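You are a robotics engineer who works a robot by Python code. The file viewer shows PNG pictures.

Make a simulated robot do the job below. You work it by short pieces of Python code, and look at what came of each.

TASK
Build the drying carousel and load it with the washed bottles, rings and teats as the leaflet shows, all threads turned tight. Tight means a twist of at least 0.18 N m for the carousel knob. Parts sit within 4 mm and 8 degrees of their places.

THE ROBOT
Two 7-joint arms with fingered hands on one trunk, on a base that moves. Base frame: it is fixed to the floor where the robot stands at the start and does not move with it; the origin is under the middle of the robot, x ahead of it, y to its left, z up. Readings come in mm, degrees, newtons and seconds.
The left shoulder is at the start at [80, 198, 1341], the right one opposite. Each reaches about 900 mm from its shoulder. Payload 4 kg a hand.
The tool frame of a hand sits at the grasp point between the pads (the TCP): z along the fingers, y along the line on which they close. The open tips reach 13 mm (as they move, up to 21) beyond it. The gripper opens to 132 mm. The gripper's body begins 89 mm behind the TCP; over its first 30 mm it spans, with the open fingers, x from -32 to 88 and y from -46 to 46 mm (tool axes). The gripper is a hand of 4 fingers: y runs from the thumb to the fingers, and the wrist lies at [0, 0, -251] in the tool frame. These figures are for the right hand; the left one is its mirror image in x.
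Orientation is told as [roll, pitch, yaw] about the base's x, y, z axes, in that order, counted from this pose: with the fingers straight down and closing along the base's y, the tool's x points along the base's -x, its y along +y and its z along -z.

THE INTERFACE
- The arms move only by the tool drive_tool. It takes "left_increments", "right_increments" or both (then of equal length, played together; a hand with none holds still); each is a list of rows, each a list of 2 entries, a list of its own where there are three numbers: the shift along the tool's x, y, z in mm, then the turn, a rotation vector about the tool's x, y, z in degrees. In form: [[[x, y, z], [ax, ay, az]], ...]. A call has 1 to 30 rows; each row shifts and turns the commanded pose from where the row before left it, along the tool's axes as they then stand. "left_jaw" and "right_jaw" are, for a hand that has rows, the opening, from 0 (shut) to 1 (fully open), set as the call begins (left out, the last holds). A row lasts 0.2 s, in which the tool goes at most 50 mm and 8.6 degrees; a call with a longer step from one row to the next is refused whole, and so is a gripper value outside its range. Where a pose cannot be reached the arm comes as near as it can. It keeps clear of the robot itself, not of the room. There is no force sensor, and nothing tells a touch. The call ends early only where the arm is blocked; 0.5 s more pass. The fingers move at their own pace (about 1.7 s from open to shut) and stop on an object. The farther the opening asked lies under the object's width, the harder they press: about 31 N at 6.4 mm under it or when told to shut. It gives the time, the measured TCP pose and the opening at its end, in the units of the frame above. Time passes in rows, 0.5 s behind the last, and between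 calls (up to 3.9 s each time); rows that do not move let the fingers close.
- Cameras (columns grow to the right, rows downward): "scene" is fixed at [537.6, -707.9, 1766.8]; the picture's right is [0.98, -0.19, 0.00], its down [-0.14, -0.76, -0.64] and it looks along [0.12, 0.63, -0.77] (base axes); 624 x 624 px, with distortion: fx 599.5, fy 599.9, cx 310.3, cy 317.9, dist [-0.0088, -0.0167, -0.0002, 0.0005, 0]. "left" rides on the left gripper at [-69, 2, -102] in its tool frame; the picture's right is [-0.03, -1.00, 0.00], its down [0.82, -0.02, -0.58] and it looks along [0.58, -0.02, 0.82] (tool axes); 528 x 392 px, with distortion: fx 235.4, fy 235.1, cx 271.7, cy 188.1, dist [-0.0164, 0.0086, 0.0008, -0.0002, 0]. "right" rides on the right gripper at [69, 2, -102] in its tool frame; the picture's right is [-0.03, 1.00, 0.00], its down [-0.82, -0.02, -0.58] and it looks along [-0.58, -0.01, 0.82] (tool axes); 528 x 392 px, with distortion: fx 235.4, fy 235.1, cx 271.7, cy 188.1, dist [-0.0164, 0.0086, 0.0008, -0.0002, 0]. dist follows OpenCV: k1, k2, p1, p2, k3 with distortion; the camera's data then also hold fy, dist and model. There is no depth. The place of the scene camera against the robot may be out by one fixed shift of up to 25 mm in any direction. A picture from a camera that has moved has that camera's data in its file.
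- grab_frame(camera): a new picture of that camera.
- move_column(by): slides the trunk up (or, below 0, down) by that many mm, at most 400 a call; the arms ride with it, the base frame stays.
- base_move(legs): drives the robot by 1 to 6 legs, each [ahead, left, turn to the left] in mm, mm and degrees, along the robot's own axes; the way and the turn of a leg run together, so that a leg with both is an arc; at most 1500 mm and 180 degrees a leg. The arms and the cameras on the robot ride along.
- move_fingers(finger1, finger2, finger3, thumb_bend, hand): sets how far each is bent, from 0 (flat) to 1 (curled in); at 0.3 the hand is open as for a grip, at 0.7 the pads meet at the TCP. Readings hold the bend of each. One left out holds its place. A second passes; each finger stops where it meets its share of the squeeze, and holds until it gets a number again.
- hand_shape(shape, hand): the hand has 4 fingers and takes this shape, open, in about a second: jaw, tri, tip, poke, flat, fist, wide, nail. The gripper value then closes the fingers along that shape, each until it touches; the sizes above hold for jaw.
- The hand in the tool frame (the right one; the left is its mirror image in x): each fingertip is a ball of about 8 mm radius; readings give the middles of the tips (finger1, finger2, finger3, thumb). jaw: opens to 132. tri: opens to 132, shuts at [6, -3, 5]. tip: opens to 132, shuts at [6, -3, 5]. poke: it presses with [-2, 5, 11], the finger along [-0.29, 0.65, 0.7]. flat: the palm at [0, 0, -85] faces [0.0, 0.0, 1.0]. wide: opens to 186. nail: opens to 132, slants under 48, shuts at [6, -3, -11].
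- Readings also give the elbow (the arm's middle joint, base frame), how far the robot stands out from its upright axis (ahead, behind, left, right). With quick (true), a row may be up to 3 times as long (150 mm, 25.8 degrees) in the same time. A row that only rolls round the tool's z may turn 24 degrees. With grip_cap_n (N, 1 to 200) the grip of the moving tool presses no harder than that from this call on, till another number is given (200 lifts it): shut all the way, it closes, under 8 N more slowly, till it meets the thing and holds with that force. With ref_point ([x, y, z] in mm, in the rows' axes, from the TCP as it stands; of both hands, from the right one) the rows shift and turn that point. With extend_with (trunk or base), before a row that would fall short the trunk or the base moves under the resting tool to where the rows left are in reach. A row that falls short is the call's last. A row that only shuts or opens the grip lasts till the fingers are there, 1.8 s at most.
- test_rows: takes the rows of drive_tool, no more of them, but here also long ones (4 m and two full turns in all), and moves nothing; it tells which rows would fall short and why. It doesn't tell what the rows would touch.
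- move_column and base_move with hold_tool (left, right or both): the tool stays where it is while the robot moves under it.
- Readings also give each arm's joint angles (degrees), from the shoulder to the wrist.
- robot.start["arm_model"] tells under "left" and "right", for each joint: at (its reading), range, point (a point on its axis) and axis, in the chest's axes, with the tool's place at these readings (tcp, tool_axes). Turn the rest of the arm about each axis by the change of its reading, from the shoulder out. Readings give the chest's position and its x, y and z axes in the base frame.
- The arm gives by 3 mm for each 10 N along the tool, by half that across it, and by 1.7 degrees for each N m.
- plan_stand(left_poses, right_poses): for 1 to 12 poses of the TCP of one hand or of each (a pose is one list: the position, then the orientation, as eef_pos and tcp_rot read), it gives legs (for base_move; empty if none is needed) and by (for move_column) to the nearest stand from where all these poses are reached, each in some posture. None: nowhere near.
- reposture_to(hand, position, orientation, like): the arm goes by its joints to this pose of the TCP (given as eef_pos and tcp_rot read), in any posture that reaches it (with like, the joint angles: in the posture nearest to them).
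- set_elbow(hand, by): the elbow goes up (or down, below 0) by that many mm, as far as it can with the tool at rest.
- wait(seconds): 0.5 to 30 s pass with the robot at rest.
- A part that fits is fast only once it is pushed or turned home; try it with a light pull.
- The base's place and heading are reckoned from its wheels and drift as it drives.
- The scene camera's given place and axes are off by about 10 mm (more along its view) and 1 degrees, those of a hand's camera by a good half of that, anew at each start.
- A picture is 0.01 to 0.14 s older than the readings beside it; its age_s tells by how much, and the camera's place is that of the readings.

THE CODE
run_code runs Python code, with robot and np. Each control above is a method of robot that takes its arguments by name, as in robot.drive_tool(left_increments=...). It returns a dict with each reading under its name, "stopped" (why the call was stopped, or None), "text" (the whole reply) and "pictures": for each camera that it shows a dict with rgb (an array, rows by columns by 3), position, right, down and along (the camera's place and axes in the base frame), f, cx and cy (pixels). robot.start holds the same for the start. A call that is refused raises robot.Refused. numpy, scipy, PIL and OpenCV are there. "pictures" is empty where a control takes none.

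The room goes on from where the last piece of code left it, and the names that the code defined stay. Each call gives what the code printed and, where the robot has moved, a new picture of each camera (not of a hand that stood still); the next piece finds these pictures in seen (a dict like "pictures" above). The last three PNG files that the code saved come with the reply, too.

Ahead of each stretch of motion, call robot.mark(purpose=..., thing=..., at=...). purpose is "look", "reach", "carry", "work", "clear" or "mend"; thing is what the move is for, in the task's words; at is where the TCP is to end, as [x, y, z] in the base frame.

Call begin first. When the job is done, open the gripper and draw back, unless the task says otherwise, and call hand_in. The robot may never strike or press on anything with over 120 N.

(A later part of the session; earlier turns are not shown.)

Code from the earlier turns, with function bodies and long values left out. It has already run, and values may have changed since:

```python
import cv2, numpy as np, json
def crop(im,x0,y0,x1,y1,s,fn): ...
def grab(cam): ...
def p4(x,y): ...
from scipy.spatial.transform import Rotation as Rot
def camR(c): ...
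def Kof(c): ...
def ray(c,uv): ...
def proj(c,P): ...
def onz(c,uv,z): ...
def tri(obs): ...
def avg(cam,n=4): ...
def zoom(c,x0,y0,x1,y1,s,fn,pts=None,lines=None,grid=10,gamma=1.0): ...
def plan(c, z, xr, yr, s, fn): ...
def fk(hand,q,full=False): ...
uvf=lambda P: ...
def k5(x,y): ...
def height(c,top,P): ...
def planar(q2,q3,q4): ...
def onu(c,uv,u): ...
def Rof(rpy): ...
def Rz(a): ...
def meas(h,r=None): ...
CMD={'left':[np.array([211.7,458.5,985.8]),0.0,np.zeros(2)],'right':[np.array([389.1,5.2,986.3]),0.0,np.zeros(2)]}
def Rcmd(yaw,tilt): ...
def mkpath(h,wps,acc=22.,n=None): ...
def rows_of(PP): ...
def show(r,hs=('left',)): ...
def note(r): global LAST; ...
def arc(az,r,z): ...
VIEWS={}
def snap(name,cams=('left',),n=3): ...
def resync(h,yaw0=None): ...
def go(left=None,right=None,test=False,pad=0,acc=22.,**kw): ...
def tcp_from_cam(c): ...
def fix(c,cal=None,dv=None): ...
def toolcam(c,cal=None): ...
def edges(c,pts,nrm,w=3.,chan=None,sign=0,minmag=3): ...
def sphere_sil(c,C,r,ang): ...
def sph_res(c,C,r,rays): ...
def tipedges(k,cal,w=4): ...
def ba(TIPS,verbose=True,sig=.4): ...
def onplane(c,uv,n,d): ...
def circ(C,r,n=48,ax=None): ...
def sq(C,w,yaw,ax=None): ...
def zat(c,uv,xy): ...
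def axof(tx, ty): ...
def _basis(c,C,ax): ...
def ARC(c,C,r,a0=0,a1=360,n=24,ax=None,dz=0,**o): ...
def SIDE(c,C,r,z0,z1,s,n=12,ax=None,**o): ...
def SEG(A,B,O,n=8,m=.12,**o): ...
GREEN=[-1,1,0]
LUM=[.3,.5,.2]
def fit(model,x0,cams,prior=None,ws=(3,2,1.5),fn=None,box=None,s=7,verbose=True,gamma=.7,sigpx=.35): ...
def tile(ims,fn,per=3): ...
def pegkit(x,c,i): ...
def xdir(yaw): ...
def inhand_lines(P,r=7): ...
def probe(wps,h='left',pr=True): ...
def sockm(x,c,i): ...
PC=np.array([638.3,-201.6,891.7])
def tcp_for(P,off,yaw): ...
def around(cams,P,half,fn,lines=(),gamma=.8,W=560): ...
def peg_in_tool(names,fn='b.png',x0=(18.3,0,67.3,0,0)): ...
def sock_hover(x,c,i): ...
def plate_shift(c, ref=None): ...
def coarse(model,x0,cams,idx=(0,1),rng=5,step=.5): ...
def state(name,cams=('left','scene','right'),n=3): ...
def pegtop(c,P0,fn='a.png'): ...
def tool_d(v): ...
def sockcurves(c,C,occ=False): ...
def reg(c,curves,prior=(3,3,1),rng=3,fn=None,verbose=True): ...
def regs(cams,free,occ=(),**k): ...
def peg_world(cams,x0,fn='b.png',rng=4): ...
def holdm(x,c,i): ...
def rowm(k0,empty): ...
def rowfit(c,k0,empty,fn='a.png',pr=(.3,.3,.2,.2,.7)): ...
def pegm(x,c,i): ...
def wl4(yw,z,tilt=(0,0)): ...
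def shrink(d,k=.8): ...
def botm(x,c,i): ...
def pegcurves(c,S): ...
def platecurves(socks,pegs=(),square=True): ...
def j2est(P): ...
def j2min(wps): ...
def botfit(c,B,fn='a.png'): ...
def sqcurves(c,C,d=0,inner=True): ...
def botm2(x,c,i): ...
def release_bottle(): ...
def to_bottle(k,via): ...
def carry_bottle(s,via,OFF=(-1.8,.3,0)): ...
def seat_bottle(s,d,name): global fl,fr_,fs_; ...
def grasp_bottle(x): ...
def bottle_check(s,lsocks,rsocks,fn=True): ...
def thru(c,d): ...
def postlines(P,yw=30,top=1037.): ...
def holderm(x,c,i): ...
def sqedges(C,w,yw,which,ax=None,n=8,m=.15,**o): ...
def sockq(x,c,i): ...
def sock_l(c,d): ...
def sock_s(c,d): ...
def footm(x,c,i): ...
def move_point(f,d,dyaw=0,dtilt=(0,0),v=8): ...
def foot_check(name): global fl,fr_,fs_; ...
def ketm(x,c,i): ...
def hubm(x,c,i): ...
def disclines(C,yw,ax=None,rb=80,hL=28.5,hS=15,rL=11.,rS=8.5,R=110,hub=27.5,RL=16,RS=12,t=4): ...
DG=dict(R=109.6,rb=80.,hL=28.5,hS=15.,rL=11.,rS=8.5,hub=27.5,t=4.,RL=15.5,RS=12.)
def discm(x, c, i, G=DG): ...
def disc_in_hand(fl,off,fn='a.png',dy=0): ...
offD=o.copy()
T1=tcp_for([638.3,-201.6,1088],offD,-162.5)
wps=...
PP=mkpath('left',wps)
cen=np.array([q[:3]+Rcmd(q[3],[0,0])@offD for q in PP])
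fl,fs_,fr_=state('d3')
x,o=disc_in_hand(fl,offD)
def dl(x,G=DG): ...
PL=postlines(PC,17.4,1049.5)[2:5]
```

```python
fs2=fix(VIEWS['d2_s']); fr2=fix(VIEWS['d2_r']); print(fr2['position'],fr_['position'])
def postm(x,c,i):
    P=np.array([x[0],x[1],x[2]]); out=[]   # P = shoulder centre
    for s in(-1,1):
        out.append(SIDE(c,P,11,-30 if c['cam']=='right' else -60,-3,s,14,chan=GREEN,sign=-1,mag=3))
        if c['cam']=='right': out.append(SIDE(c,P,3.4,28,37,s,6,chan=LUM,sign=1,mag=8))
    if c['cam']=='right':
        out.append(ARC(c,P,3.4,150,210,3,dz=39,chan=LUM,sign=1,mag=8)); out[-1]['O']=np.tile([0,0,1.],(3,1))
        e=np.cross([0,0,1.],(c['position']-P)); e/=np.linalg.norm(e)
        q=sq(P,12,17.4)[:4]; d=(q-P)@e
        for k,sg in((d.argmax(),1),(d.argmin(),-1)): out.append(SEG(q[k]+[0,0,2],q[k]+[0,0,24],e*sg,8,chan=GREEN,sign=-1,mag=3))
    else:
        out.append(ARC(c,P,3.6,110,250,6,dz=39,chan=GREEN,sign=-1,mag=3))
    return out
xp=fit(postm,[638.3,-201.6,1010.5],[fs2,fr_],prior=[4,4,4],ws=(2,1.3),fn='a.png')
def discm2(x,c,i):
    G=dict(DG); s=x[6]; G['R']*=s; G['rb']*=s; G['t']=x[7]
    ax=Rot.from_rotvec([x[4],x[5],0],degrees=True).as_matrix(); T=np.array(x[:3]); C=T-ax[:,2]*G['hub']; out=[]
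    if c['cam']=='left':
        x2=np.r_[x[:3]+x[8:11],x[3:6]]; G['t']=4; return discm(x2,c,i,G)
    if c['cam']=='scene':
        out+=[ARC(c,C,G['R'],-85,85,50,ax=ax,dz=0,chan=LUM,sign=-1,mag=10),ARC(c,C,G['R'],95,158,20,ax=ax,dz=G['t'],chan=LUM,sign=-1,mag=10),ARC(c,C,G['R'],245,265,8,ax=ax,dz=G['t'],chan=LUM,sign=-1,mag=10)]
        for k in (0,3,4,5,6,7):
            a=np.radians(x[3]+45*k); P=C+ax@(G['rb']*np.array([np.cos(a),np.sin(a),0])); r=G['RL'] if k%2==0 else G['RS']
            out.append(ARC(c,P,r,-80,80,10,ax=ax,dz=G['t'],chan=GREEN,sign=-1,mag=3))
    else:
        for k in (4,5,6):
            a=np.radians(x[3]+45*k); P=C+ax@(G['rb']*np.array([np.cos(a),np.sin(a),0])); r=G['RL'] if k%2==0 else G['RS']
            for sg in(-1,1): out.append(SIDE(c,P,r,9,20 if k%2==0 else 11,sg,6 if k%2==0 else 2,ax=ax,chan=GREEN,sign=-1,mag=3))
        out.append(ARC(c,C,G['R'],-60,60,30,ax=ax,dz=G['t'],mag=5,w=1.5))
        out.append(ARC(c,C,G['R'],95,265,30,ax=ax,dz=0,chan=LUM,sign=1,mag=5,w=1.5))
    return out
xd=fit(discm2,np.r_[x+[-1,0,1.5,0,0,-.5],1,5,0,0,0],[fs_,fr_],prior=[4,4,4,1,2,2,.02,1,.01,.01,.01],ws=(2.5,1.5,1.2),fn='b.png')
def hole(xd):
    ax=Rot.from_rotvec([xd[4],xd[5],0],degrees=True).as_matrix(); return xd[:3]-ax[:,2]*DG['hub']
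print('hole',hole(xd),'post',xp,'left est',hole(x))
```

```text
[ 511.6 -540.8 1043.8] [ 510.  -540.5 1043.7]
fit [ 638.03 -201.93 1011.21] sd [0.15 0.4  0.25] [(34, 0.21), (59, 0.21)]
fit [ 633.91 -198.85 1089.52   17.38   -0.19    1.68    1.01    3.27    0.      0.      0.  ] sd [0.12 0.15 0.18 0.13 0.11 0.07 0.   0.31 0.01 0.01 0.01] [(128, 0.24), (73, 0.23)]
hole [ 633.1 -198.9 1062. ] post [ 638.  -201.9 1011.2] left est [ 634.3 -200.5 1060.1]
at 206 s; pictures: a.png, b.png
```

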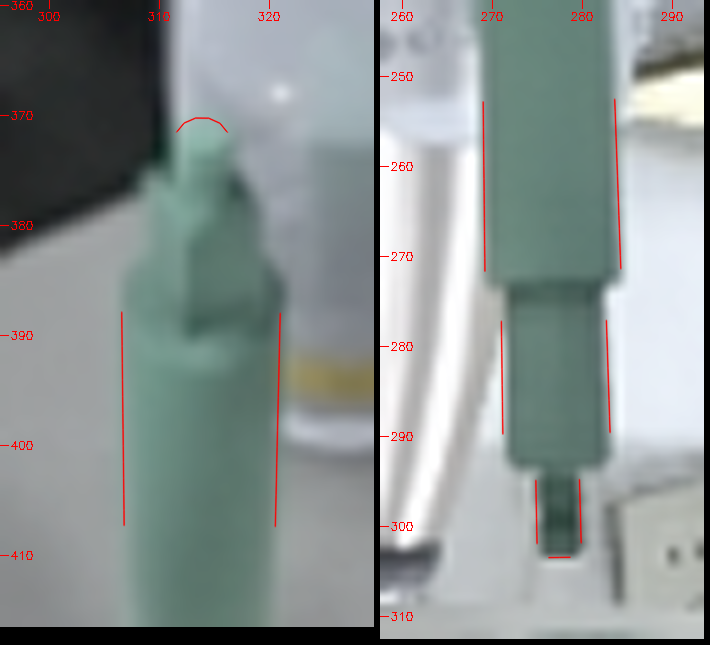

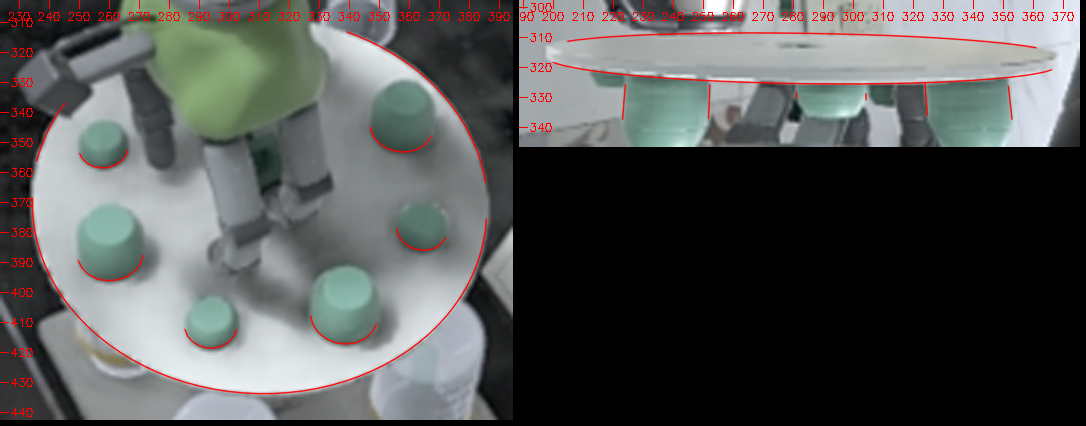

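```python
robot.mark(purpose='carry',thing='disc',at=[620,-210,1036])
fD=o+[0,0,27.5]
go(left=[move_point(fD,[4.8,-2.5,-8.5],0,(0,-1.7),v=6)])
fl,fs_,fr_=state('d4')
x,o=disc_in_hand(fl,o,fn=None)
xd=fit(discm2,np.r_[xd[:6]+[4,-2.5,-8.5,0,0,-1.7],1.008,3.5,0,0,0],[fs_,fr_],prior=[4,4,4,1,2,2,.002,.3,.01,.01,.01],ws=(2.5,1.5,1.2),fn='b.png')
print('hole',hole(xd),'post',xp,'left est',hole(x))
zoom(fr_,170,250,380,350,6,'a.png',gamma=.8)
```

```text
2 rows; left t 206.8 pos [ 619.9 -209.6 1078. ] rot [0.3, 1.9, -162.5] err [-3.7  0.9  1. ] [ 0.3 -0.2 -0. ] w 48.4 q [-52.0, -1.1, 73.1, 40.4, 120.4, 145.2, 100.9] elb [425.2, 21.5, 1246.4]
  chest [246.3, -44.4, 1433.6] stopped None
rest tcp [ 619.4 -209.5 1079. ] err [-4.1  0.9  2. ] [ 0.4 -0.1 -0. ]
fit [ 638.85 -203.22 1081.25   17.54    0.93    0.38] sd [0.05 0.05 0.06 0.06 0.05 0.05] [(97, 0.2)]
hub top in tool [20.5 -0.2 -1.6]
fit [ 637.24 -200.93 1080.84   17.39    0.2    -0.09    1.01    3.02    0.      0.      0.  ] sd [0.12 0.15 0.16 0.12 0.08 0.09 0.   0.22 0.01 0.01 0.01] [(128, 0.23), (72, 0.21)]
hole [ 637.3 -200.8 1053.3] post [ 638.  -201.9 1011.2] left est [ 638.7 -202.8 1053.8]
at 207 s; pictures: scene, left, b.png, a.png
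```

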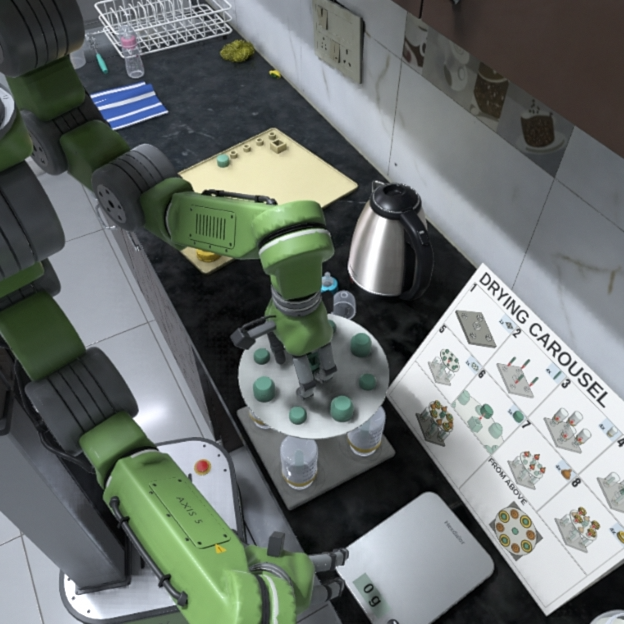

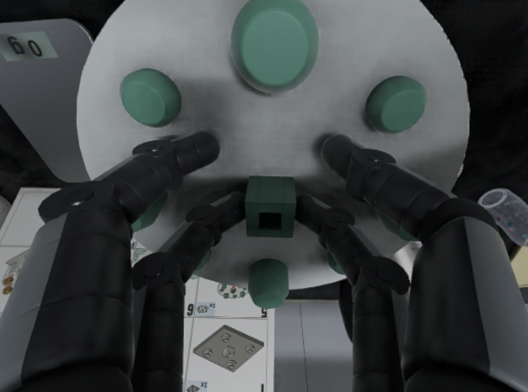

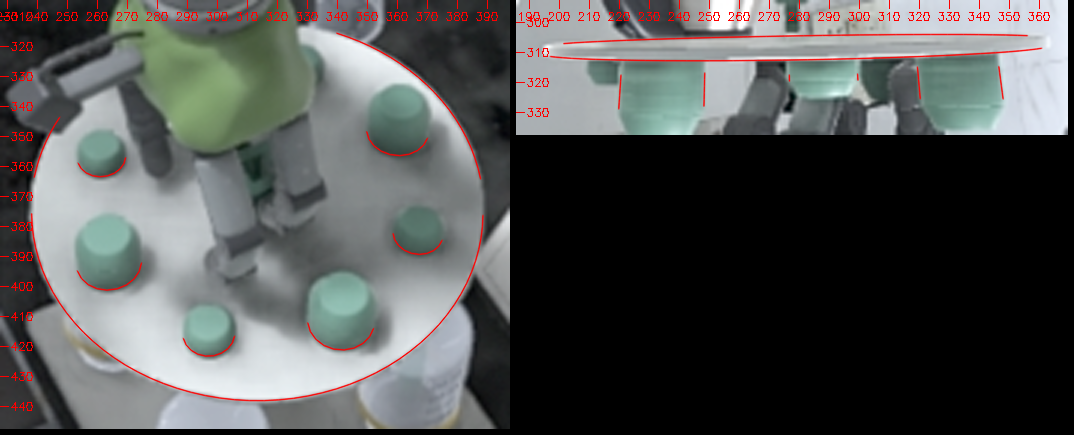

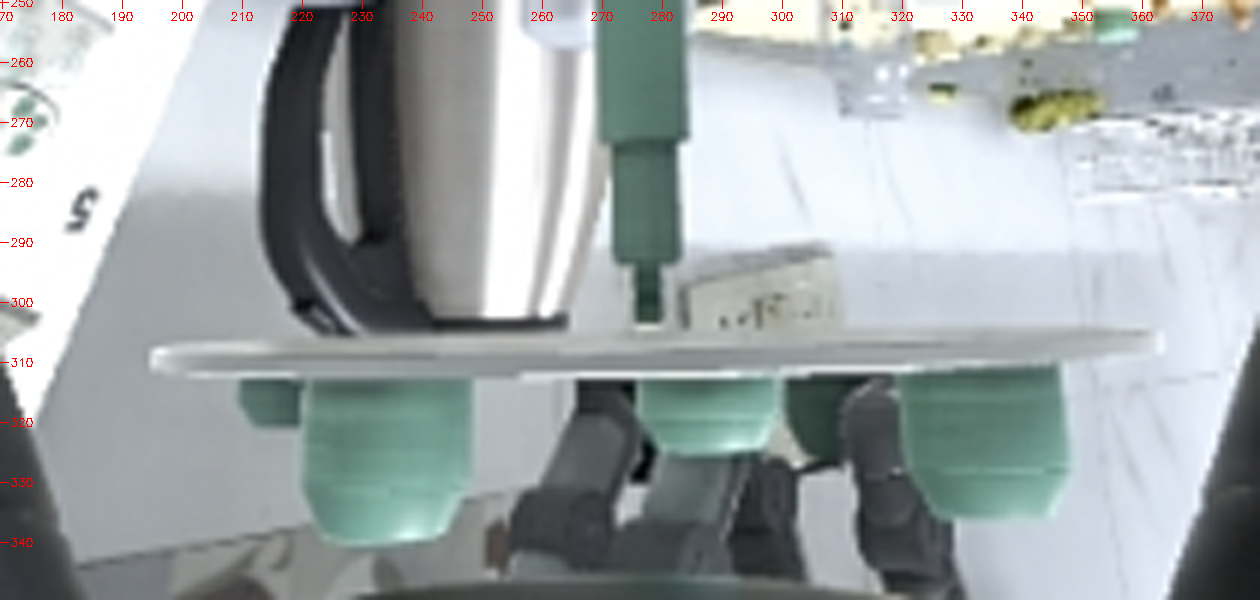

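```python
go(left=[dict(d=[.7,-.7,-13.5],v=6)])
fl,fs_,fr_=state('d5')
x,o=disc_in_hand(fl,o,fn=None)
def discm3(x,c,i):
    out=discm2(x,c,i)
    if c['cam']=='right':
        out=out[:-2]; G=DG; ax=Rot.from_rotvec([x[4],x[5],0],degrees=True).as_matrix(); C=np.array(x[:3])-ax[:,2]*G['hub']
        for k in (4,5,6):
            a=np.radians(x[3]+45*k); P=C+ax@(G['rb']*x[6]*np.array([np.cos(a),np.sin(a),0])); r=G['rL'] if k%2==0 else G['rS']
            h=G['hL'] if k%2==0 else G['hS']
            q=ARC(c,P,r,-40,40,5,ax=ax,dz=h,chan=GREEN,sign=-1,mag=3); q['O']=np.tile(ax[:,2],(5,1)); out.append(q)
    return out
def fitfixed(xd,fs_,fr_,fn='b.png',m=discm3):
    xd=fit(m,np.r_[xd[:6],1.008,3.5,0,0,0],[fs_,fr_],prior=[4,4,4,1,2,2,.002,.3,.01,.01,.01],ws=(2.5,1.5,1.2),fn=fn); print('hole',hole(xd).round(2)); return xd
xd4=fitfixed(xd,fix(VIEWS['d4_s']),fix(VIEWS['d4_r']),None)
xd=fitfixed(xd[:6]+[.7,-.7,-13.5,0,0,0],fs_,fr_)
print('post',xp,'left est',hole(x))
zoom(fr_,170,250,380,350,6,'a.png',gamma=.8)
```

```text
3 rows; left t 207.8 pos [ 622.3 -210.  1063.4] rot [0.3, 1.9, -162.5] err [-2.   1.2 -0.1] [ 0.3 -0.2 -0. ] w 48.4 q [-51.9, -0.8, 69.8, 42.3, 122.3, 142.7, 102.8] elb [428.2, 22.1, 1235.4]
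  chest [246.4, -44.5, 1433.6] stopped None
rest tcp [ 620.2 -210.3 1062.6] err [-4.1  0.9 -0.9] [ 0.2 -0.2  0.1]
fit [ 639.67 -203.86 1064.76   17.7     0.62    0.53] sd [0.05 0.05 0.06 0.06 0.05 0.05] [(98, 0.18)]
hub top in tool [20.6 -0.2 -1.5]
fit [ 637.29 -201.3  1081.36   17.21   -0.17    0.11    1.01    3.39    0.      0.      0.  ] sd [0.12 0.21 0.21 0.11 0.16 0.11 0.   0.26 0.01 0.01 0.01] [(129, 0.23), (42, 0.21)]
hole [ 637.2 -201.4 1053.9]
fit [ 638.52 -202.32 1066.59   17.14   -0.3     0.35    1.01    3.58    0.      0.      0.  ] sd [0.13 0.22 0.23 0.11 0.18 0.13 0.   0.26 0.01 0.01 0.01] [(126, 0.22), (42, 0.25)]
hole [ 638.4 -202.5 1039.1]
post [ 638.  -201.9 1011.2] left est [ 639.4 -203.6 1037.3]
at 208 s; pictures: scene, left, b.png, a.png
```

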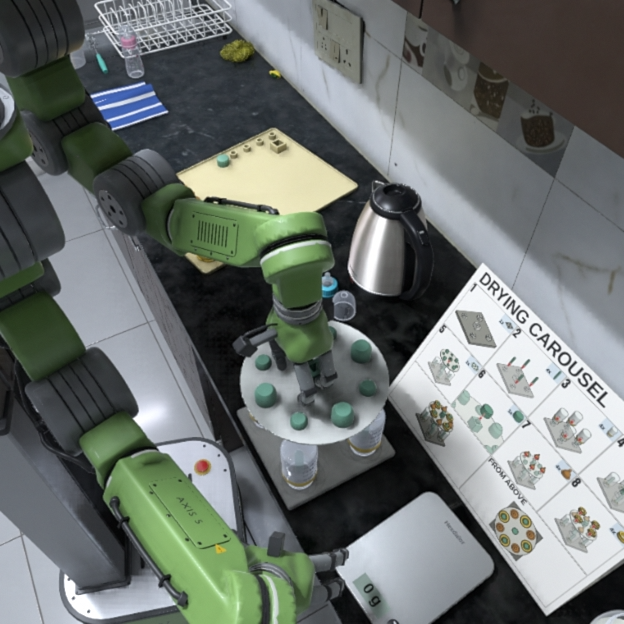

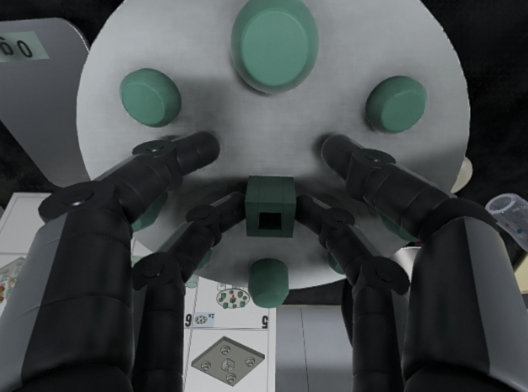

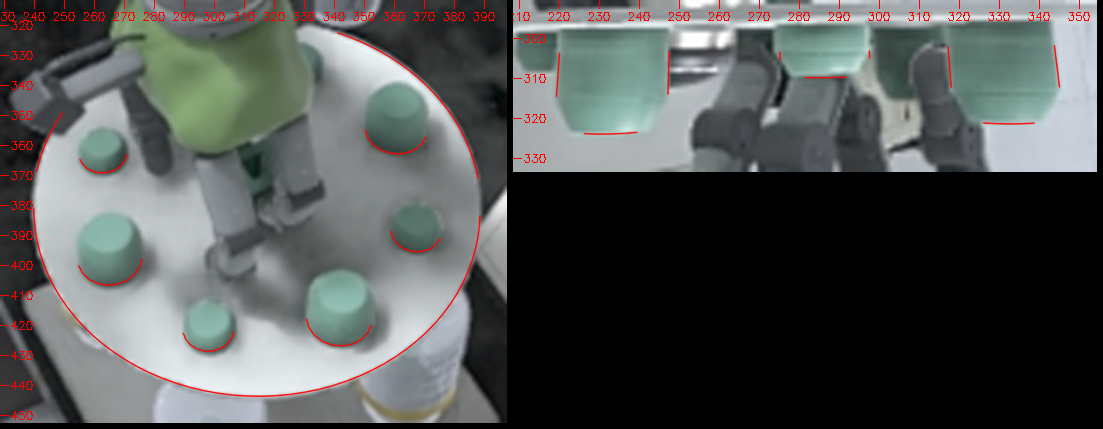

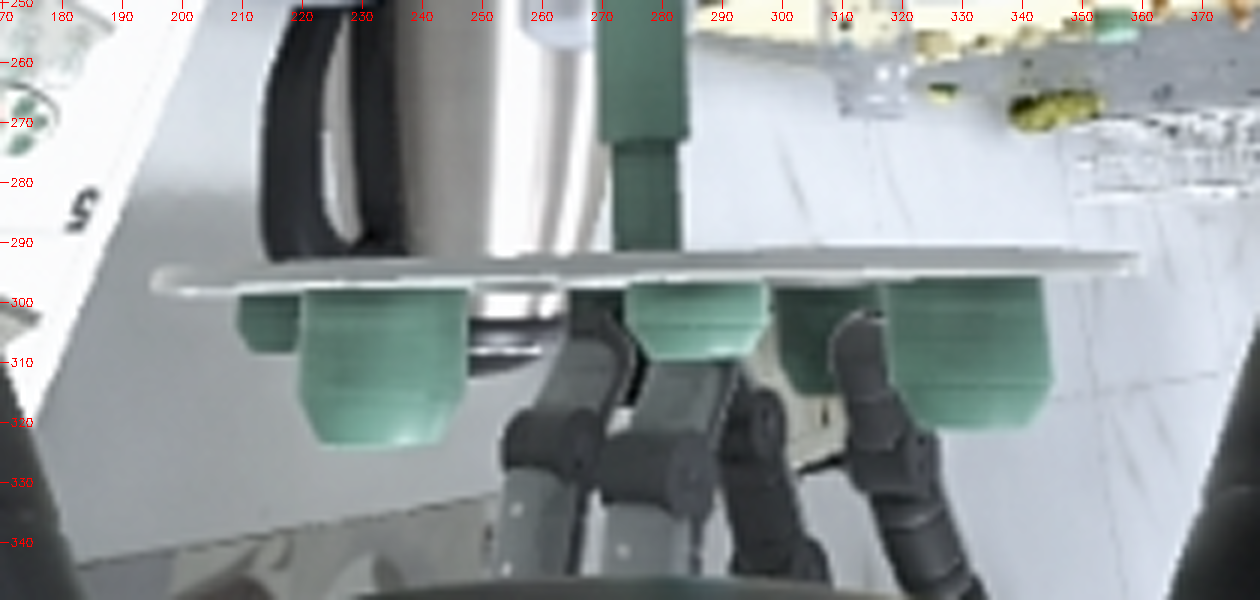

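```python
go(left=[dict(d=[-.1,.1,-6],v=3)])
fl,fs_,fr_=state('d6')
x,o=disc_in_hand(fl,o,fn=None)
xd=fitfixed(xd[:6]+[0,0,-4,0,0,0],fs_,fr_)
print('post',xp,'left est',hole(x))
zoom(fr_,170,250,380,350,6,'a.png',gamma=.8)
```

```text
3 rows; left t 208.6 pos [ 619.6 -210.7 1062.3] rot [0.4, 2.0, -162.3] err [-4.6  0.4  4.8] [ 0.2 -0.3  0.2] w 48.4 q [-52.0, -0.9, 69.3, 42.8, 122.5, 142.2, 103.2] elb [426.6, 23.4, 1237.9]
  chest [246.1, -44.0, 1433.1] stopped None
rest tcp [ 621.1 -211.2 1061.7] err [-3.1 -0.2  4.2] [ 0.3 -0.5 -0. ]
fit [ 640.64 -205.38 1064.94   17.43    2.34    0.9 ] sd [0.05 0.05 0.05 0.06 0.05 0.04] [(105, 0.17)]
hub top in tool [20.5  0.3 -2.4]
fit [ 638.4  -202.25 1065.52   17.3     1.27    0.92    1.01    3.51    0.      0.      0.  ] sd [0.14 0.24 0.26 0.12 0.18 0.15 0.   0.27 0.01 0.01 0.01] [(123, 0.2), (42, 0.21)]
hole [ 638.  -201.6 1038. ]
post [ 638.  -201.9 1011.2] left est [ 640.2 -204.3 1037.5]
at 209 s; pictures: scene, b.png, a.png
```

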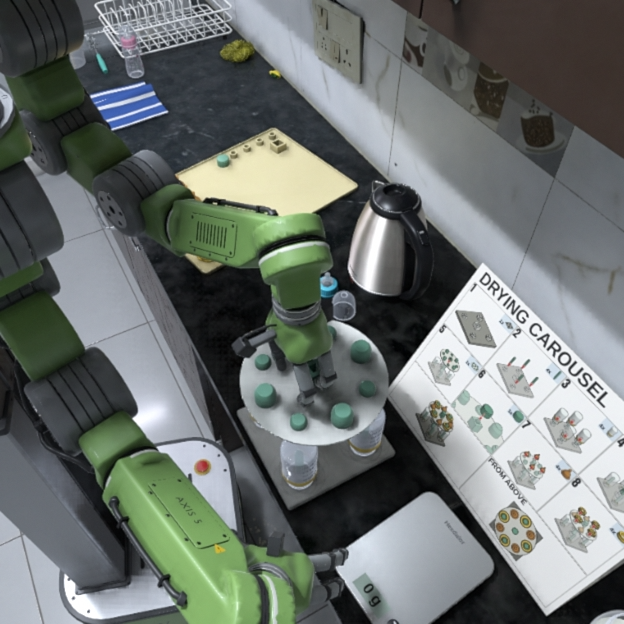

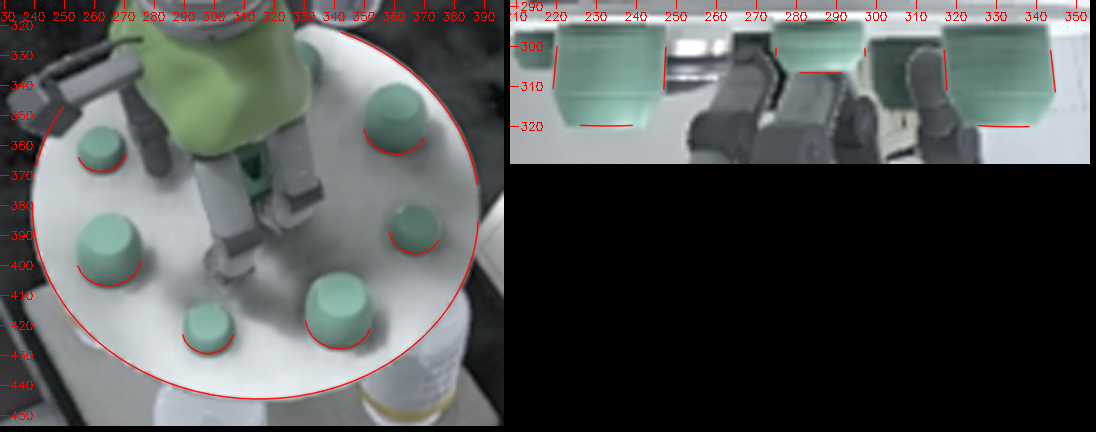

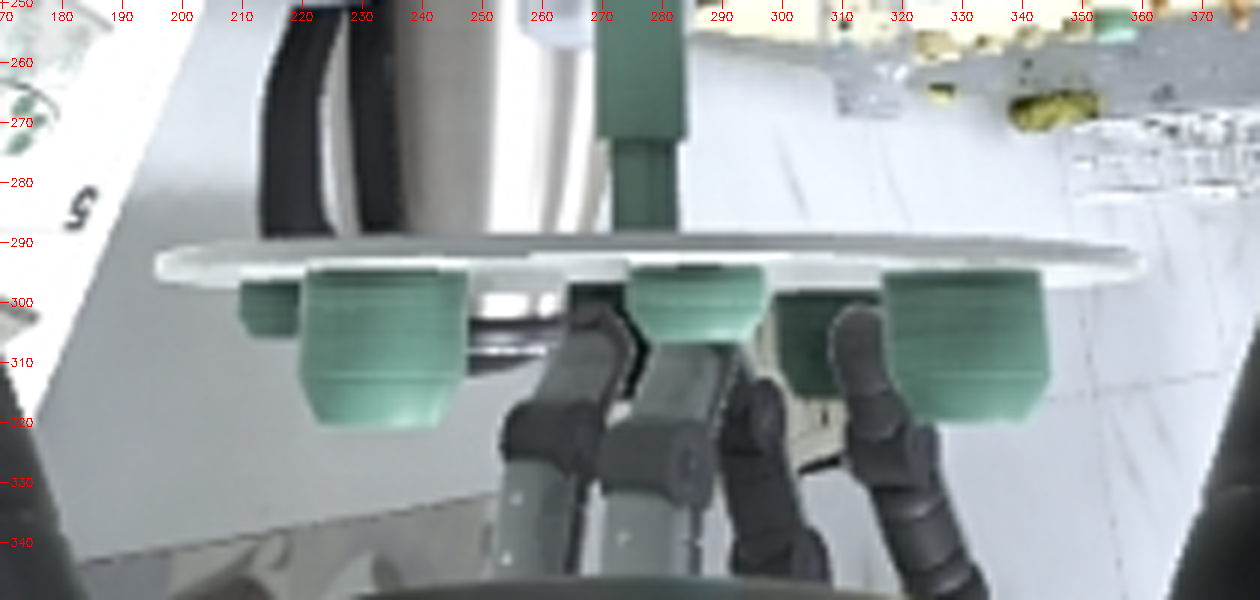

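```python
u=np.array([np.cos(np.radians(107.5)),np.sin(np.radians(107.5)),0])
go(left=[dict(d=u*.5+[0,0,2.5],v=3,r=0),dict(d=u*.7,v=2)])
fl,fs_,fr_=state('d7')
x,o=disc_in_hand(fl,o,fn=None)
xd=fitfixed(xd[:6]+[0,0,-1,0,0,0],fs_,fr_)
print('post',xp,'left est',hole(x))
zoom(fr_,170,250,380,350,6,'a.png',gamma=.8)
```

```text
2 rows; left t 209.2 pos [ 619.7 -210.4 1062.9] rot [0.4, 2.0, -162.5] err [-4.1 -0.5  2.9] [ 0.2 -0.3 -0. ] w 48.4 q [-52.0, -1.1, 69.6, 42.7, 122.3, 142.4, 103.0] elb [426.6, 23.4, 1237.9]
  chest [246.6, -44.3, 1432.9] stopped None
rest tcp [ 620.8 -211.4 1063.2] err [-3.  -1.5  3.2] [ 0.3 -0.4  0. ]
fit [ 640.37 -205.57 1066.03   17.61    1.67    0.85] sd [0.05 0.05 0.06 0.05 0.05 0.05] [(100, 0.17)]
hub top in tool [20.6  0.3 -2.1]
fit [ 638.49 -201.96 1065.92   17.22    0.71    0.93    1.01    3.37    0.      0.      0.  ] sd [0.13 0.24 0.24 0.12 0.19 0.13 0.   0.27 0.01 0.01 0.01] [(124, 0.21), (42, 0.29)]
hole [ 638.  -201.6 1038.4]
post [ 638.  -201.9 1011.2] left est [ 640.  -204.8 1038.5]
at 209 s; pictures: scene, b.png, a.png
```

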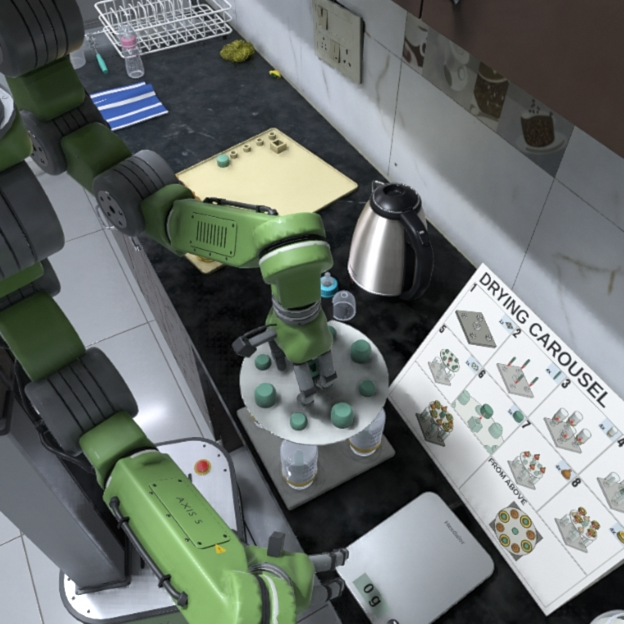

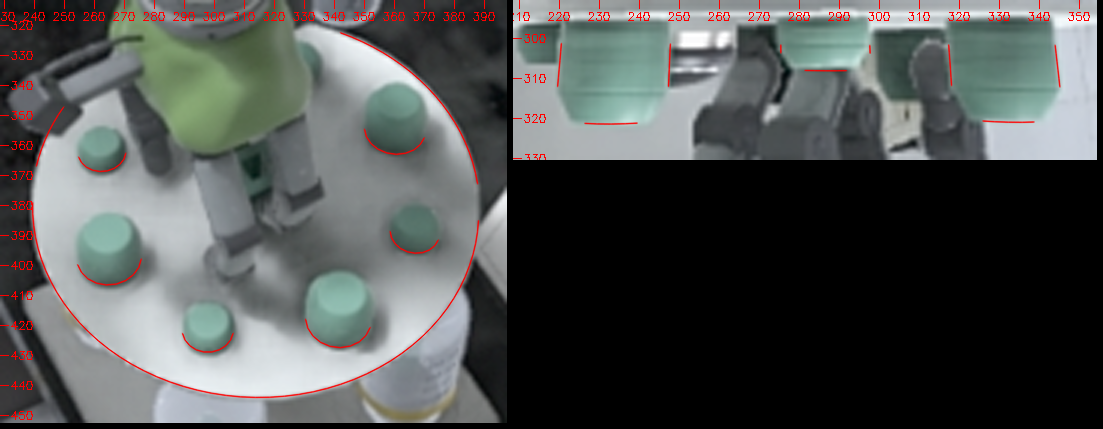

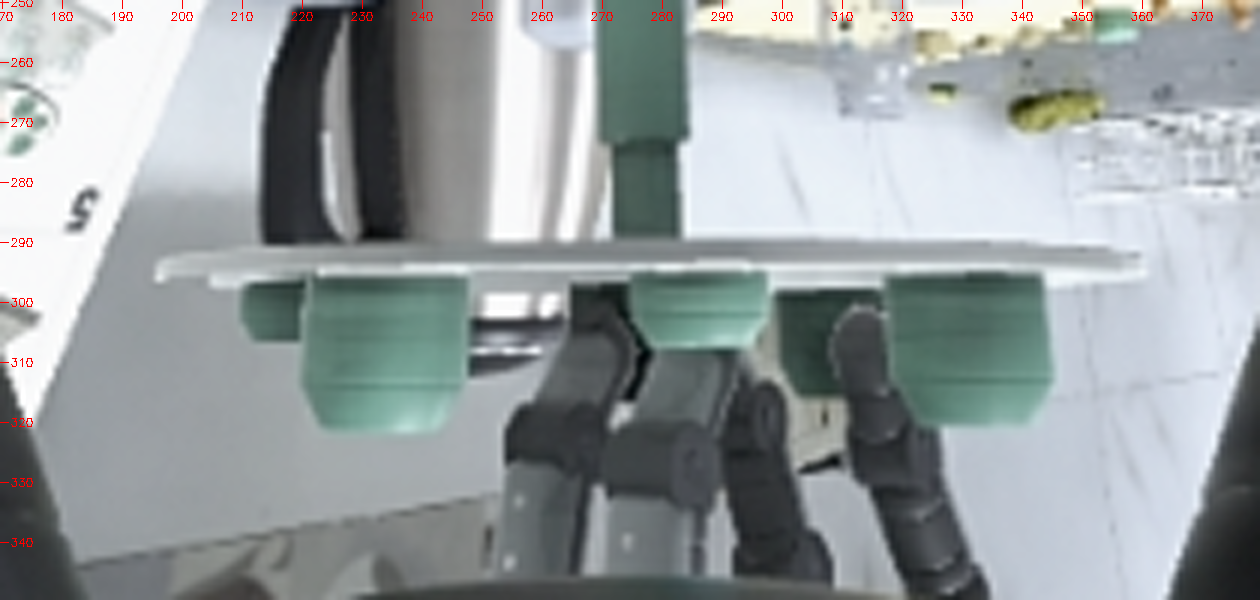

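```python
go(left=[dict(d=u*1.3+[0,0,1.0],v=2)],pad=1)
fl,fs_,fr_=state('d8')
x,o=disc_in_hand(fl,o,fn=None)
xd=fitfixed(xd[:6]+[0,0,-1,0,0,0],fs_,fr_,None)
print('post',xp,'left est',hole(x))
zoom(fr_,170,250,380,350,6,'a.png',gamma=.8)
```

```text
2 rows; left t 209.7 pos [ 620.1 -208.  1061.5] rot [0.3, 1.9, -162.5] err [-3.3  0.7  0.5] [ 0.3 -0.2 -0. ] w 48.4 q [-51.8, -1.6, 70.0, 42.9, 122.3, 142.7, 102.6] elb [427.1, 28.0, 1234.5]
  chest [246.5, -45.6, 1432.6] stopped None
rest tcp [ 620.5 -206.4 1061.7] err [-2.9  2.2  0.7] [ 0.3 -0.2  0.1]
fit [ 640.09 -200.2  1063.89   17.61    0.95    0.92] sd [0.06 0.05 0.06 0.06 0.05 0.05] [(101, 0.2)]
hub top in tool [20.6 -0.  -1.5]
fit [ 638.01 -199.57 1064.97   17.4    -0.08    0.65    1.01    3.51    0.      0.      0.  ] sd [0.12 0.22 0.24 0.11 0.18 0.12 0.   0.25 0.01 0.01 0.01] [(126, 0.16), (42, 0.33)]
hole [ 637.7 -199.6 1037.5]
post [ 638.  -201.9 1011.2] left est [ 639.6 -199.7 1036.4]
at 210 s; pictures: scene, a.png
```

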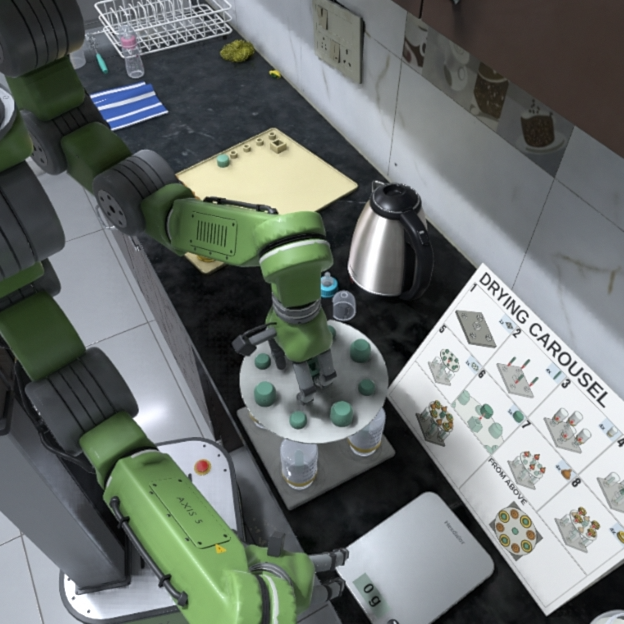

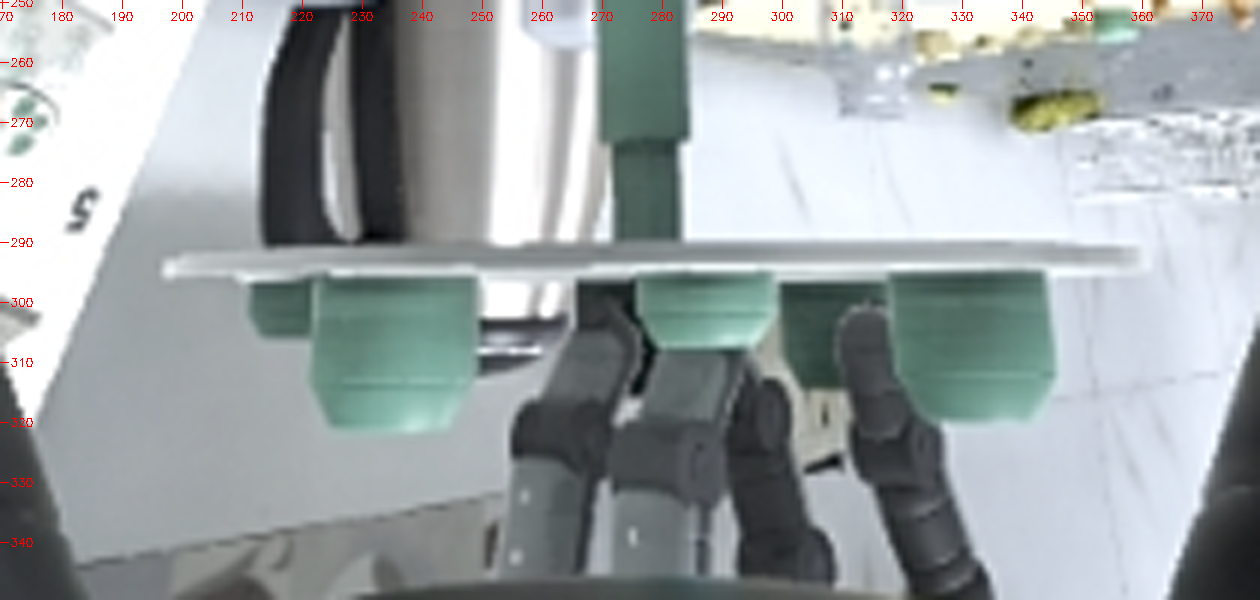

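```python
go(left=[dict(d=[0,0,-5],v=3)])
fl,fs_,fr_=state('d9')
x,o=disc_in_hand(fl,o,fn=None)
xd=fitfixed(xd[:6]+[0,0,-3,0,0,0],fs_,fr_,None)
print('post',xp,'left est',hole(x))
zoom(fr_,170,250,380,350,6,'a.png',gamma=.8)
```

```text
2 rows; left t 210.4 pos [ 619.5 -208.3 1056.3] rot [0.2, 1.8, -162.5] err [-3.9  0.4  0.3] [ 0.4 -0.1  0. ] w 48.4 q [-51.8, -1.5, 68.9, 43.4, 122.9, 141.9, 103.3] elb [423.9, 25.6, 1234.1]
  chest [246.6, -45.6, 1432.7] stopped None
rest tcp [ 619.9 -208.2 1057.9] err [-3.5  0.5  1.9] [ 0.3 -0.2  0.1]
fit [ 639.12 -202.06 1060.13   17.69    1.84   -1.53] sd [0.05 0.05 0.06 0.06 0.05 0.05] [(103, 0.2)]
hub top in tool [20.2 -0.  -1.6]
fit [ 637.48 -200.11 1059.66   17.42    0.78   -1.82    1.01    3.44    0.      0.      0.  ] sd [0.14 0.24 0.24 0.14 0.17 0.13 0.   0.27 0.01 0.01 0.01] [(121, 0.22), (41, 0.16)]
hole [ 638.4 -199.7 1032.2]
post [ 638.  -201.9 1011.2] left est [ 639.9 -201.2 1032.7]
at 210 s; pictures: scene, left, a.png
```

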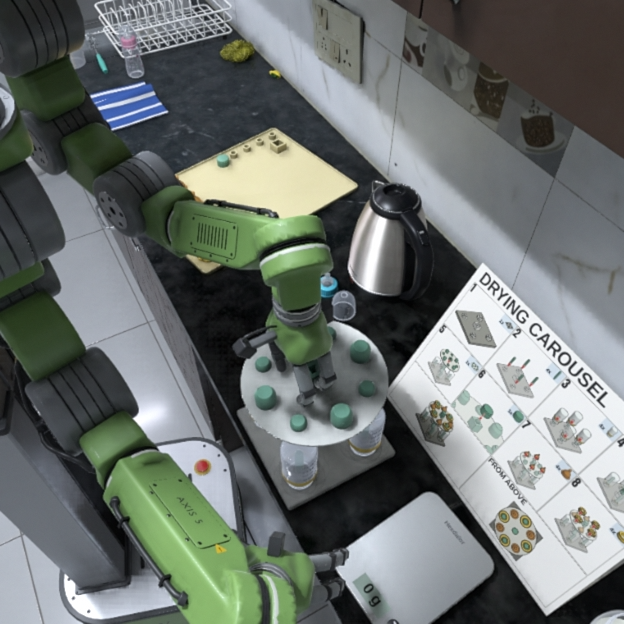

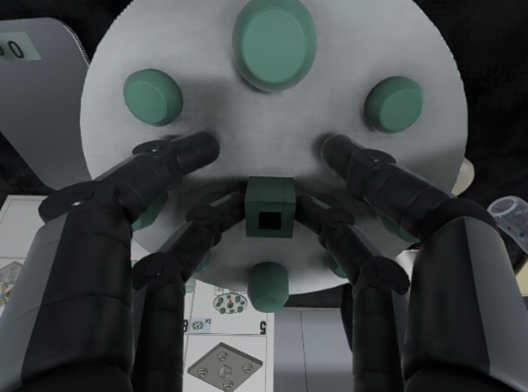

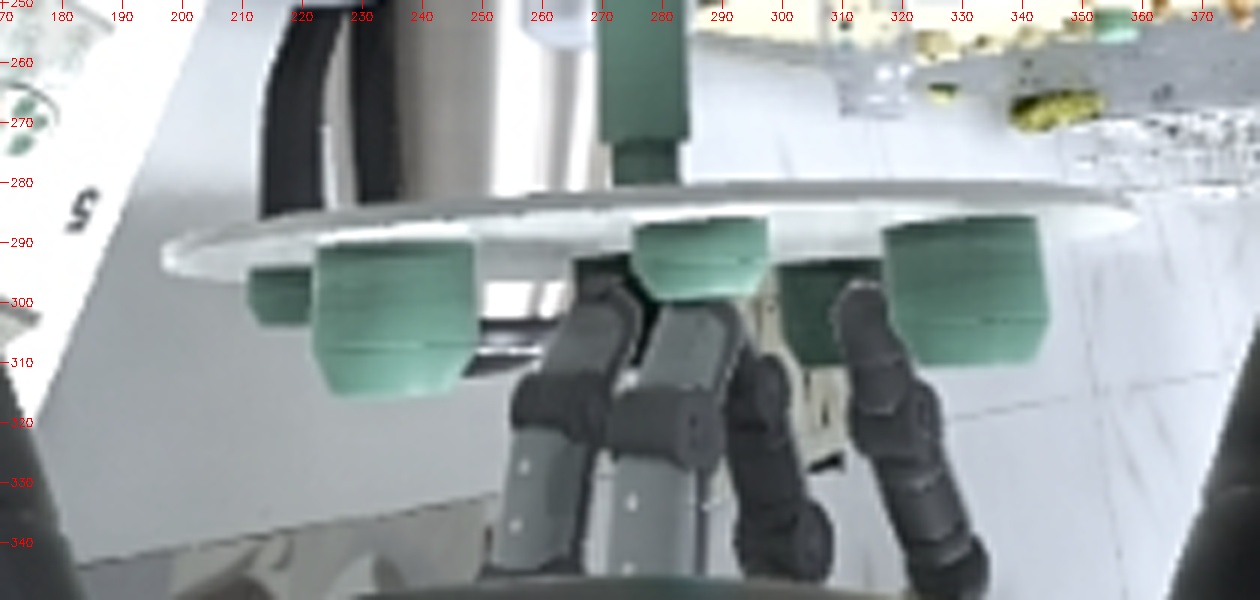

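```python
go(left=[dict(d=[.5,.2,-5],v=4,r=3),dict(d=[0,0,-13],v=5)])
fl,fs_,fr_=state('d10')
x,o=disc_in_hand(fl,o,fn=None)
xd=fitfixed(np.r_[xd[:3]+[.8,0,-18],17.4,0,0],fs_,fr_,None)
print('post',xp,'left est',hole(x))
zoom(fr_,170,220,380,320,6,'a.png',gamma=.8)
```

```text
4 rows; left t 211.6 pos [ 621.2 -208.8 1039.1] rot [0.3, 1.8, -162.5] err [-2.7 -0.3  1.1] [ 0.3 -0.1 -0. ] w 48.4 q [-51.7, -1.4, 65.3, 45.4, 125.2, 138.8, 105.5] elb [426.0, 28.7, 1222.4]
  chest [246.5, -45.7, 1432.7] stopped None
rest tcp [ 620.9 -208.2 1038.7] err [-3.1  0.3  0.7] [ 0.2 -0.2 -0.1]
fit [ 640.37 -202.   1040.9    17.39    0.76    0.17] sd [0.05 0.05 0.06 0.06 0.05 0.05] [(103, 0.21)]
hub top in tool [20.5 -0.  -1.5]
fit [ 638.37 -199.62 1041.57   17.11   -0.44    0.02    1.01    3.65    0.      0.      0.  ] sd [0.14 0.25 0.27 0.13 0.19 0.15 0.   0.26 0.01 0.01 0.01] [(123, 0.24), (42, 0.2)]
hole [ 638.4 -199.8 1014.1]
post [ 638.  -201.9 1011.2] left est [ 640.3 -201.6 1013.4]
at 212 s; pictures: scene, left, a.png
```

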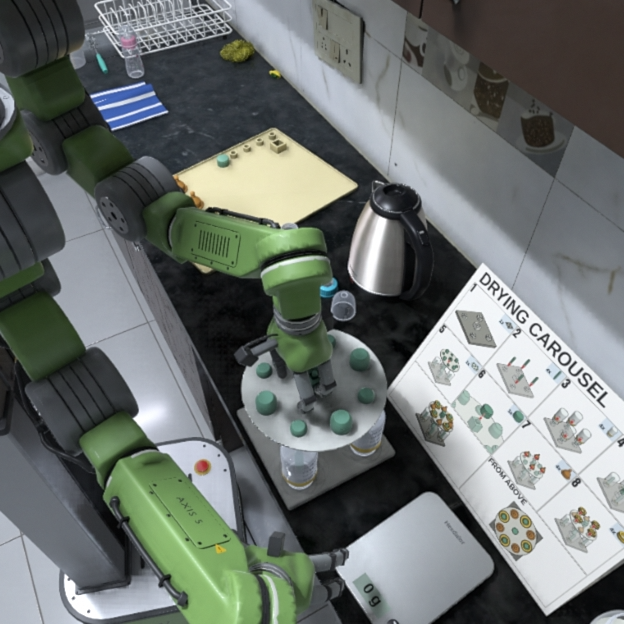

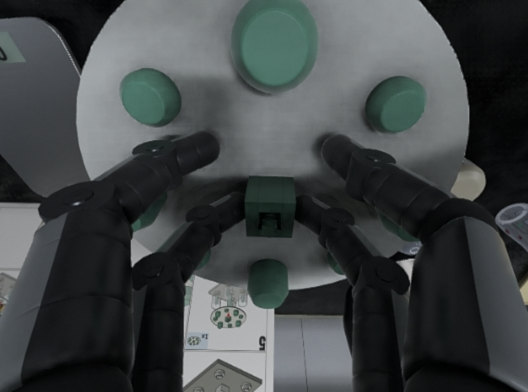

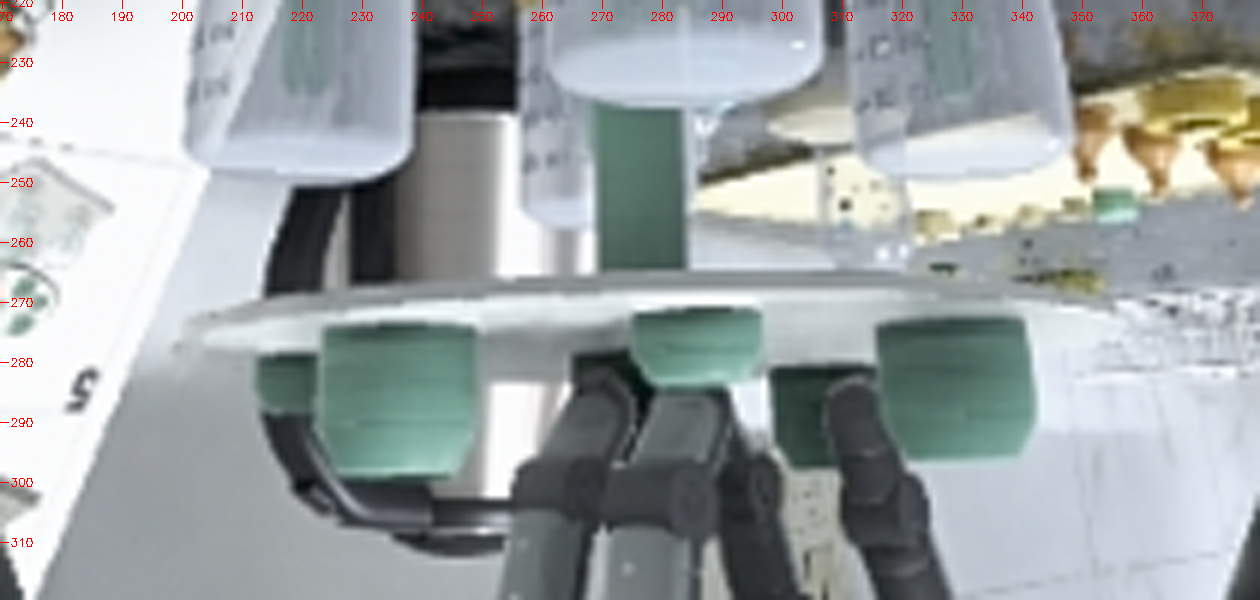

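```python
robot.mark(purpose='work',thing='disc',at=[621,-208,1036])
go(left=[dict(d=[0,0,-7.5],v=3)],pad=1)
fl,fs_,fr_=state('d11')
x,o=disc_in_hand(fl,o,fn=None)
xd=fitfixed(np.r_[xd[:3]+[0,0,-2],17.4,0,0],fs_,fr_,None)
print('post',xp,'left est',hole(x))
zoom(fl,220,160,320,260,8,'a.png',gamma=.55)
```

```text
4 rows; left t 212.5 pos [ 620.  -207.7 1034.8] rot [0.5, 2.0, -162.4] err [-3.9  0.8  4.3] [ 0.1 -0.4  0.1] w 48.4 q [-51.8, -1.4, 64.3, 46.2, 125.8, 137.8, 106.4] elb [426.7, 29.1, 1222.7]
  chest [245.8, -43.7, 1433.7] stopped None
rest tcp [ 618.7 -208.1 1034.8] err [-5.2  0.4  4.3] [ 0.2 -0.4  0.1]
fit [ 638.21 -201.6  1038.02   17.57    0.2     0.44] sd [0.05 0.05 0.06 0.06 0.05 0.05] [(102, 0.2)]
hub top in tool [20.7 -0.2 -2.5]
fit [ 638.12 -199.62 1038.83   17.38   -1.05   -0.08    1.01    3.57    0.      0.      0.  ] sd [0.14 0.24 0.27 0.12 0.18 0.14 0.   0.27 0.01 0.01 0.01] [(121, 0.22), (42, 0.18)]
hole [ 638.2 -200.1 1011.3]
post [ 638.  -201.9 1011.2] left est [ 638.  -201.5 1010.5]
at 213 s; pictures: scene, left, a.png
```

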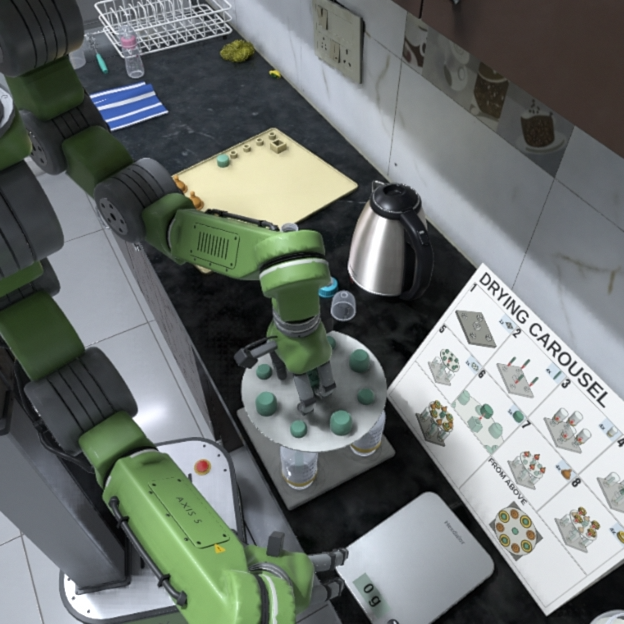

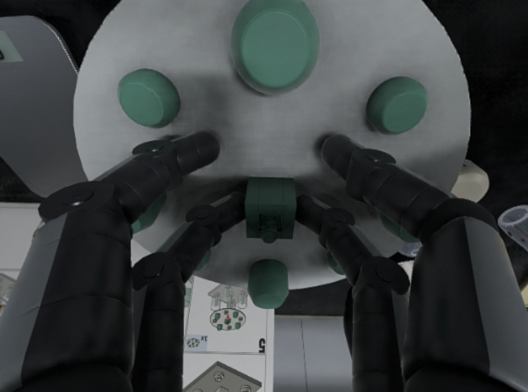

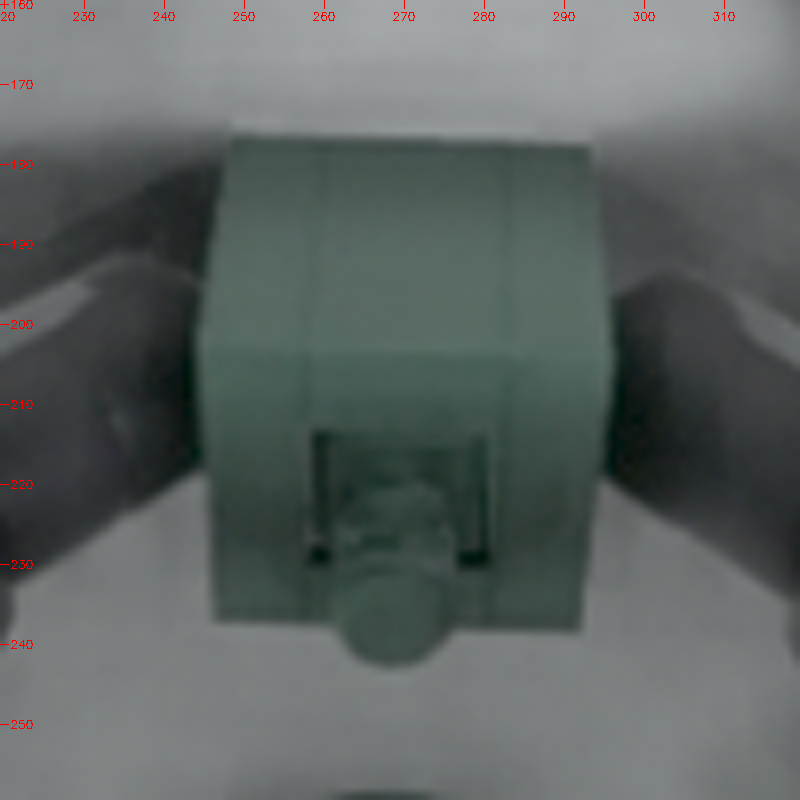

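```python
go(left=[dict(d=[0,0,7.5],v=4)])
fl,fs_,fr_=state('d12')
x,o=disc_in_hand(fl,o,fn=None)
xd=fitfixed(np.r_[xd[:3]+[0,0,1],17.4,0,0],fs_,fr_,None)
print('post',xp,'left est',hole(x))
zoom(fl,220,160,320,260,8,'a.png',gamma=.55)
```

```text
2 rows; left t 213.3 pos [ 620.6 -207.7 1037.6] rot [0.3, 1.8, -162.4] err [-3.3  0.8 -0.4] [ 0.3 -0.1  0.1] w 48.4 q [-51.7, -1.4, 65.3, 45.6, 125.0, 139.1, 105.4] elb [424.5, 28.3, 1224.1]
  chest [246.0, -45.1, 1432.7] stopped None
rest tcp [ 620.6 -209.  1038.7] err [-3.3 -0.5  0.6] [ 0.3 -0.2  0. ]
fit [ 640.13 -202.73 1040.79   17.48    0.72    0.34] sd [0.06 0.05 0.06 0.06 0.05 0.05] [(100, 0.19)]
hub top in tool [20.6 -0.1 -1.5]
fit [ 638.16 -199.72 1042.18   17.17   -0.42    0.07    1.01    3.59    0.      0.      0.  ] sd [0.15 0.25 0.27 0.14 0.18 0.15 0.   0.27 0.01 0.01 0.01] [(126, 0.22), (40, 0.22)]
hole [ 638.1 -199.9 1014.7]
post [ 638.  -201.9 1011.2] left est [ 640.  -202.4 1013.3]
at 213 s; pictures: scene, left, a.png
```

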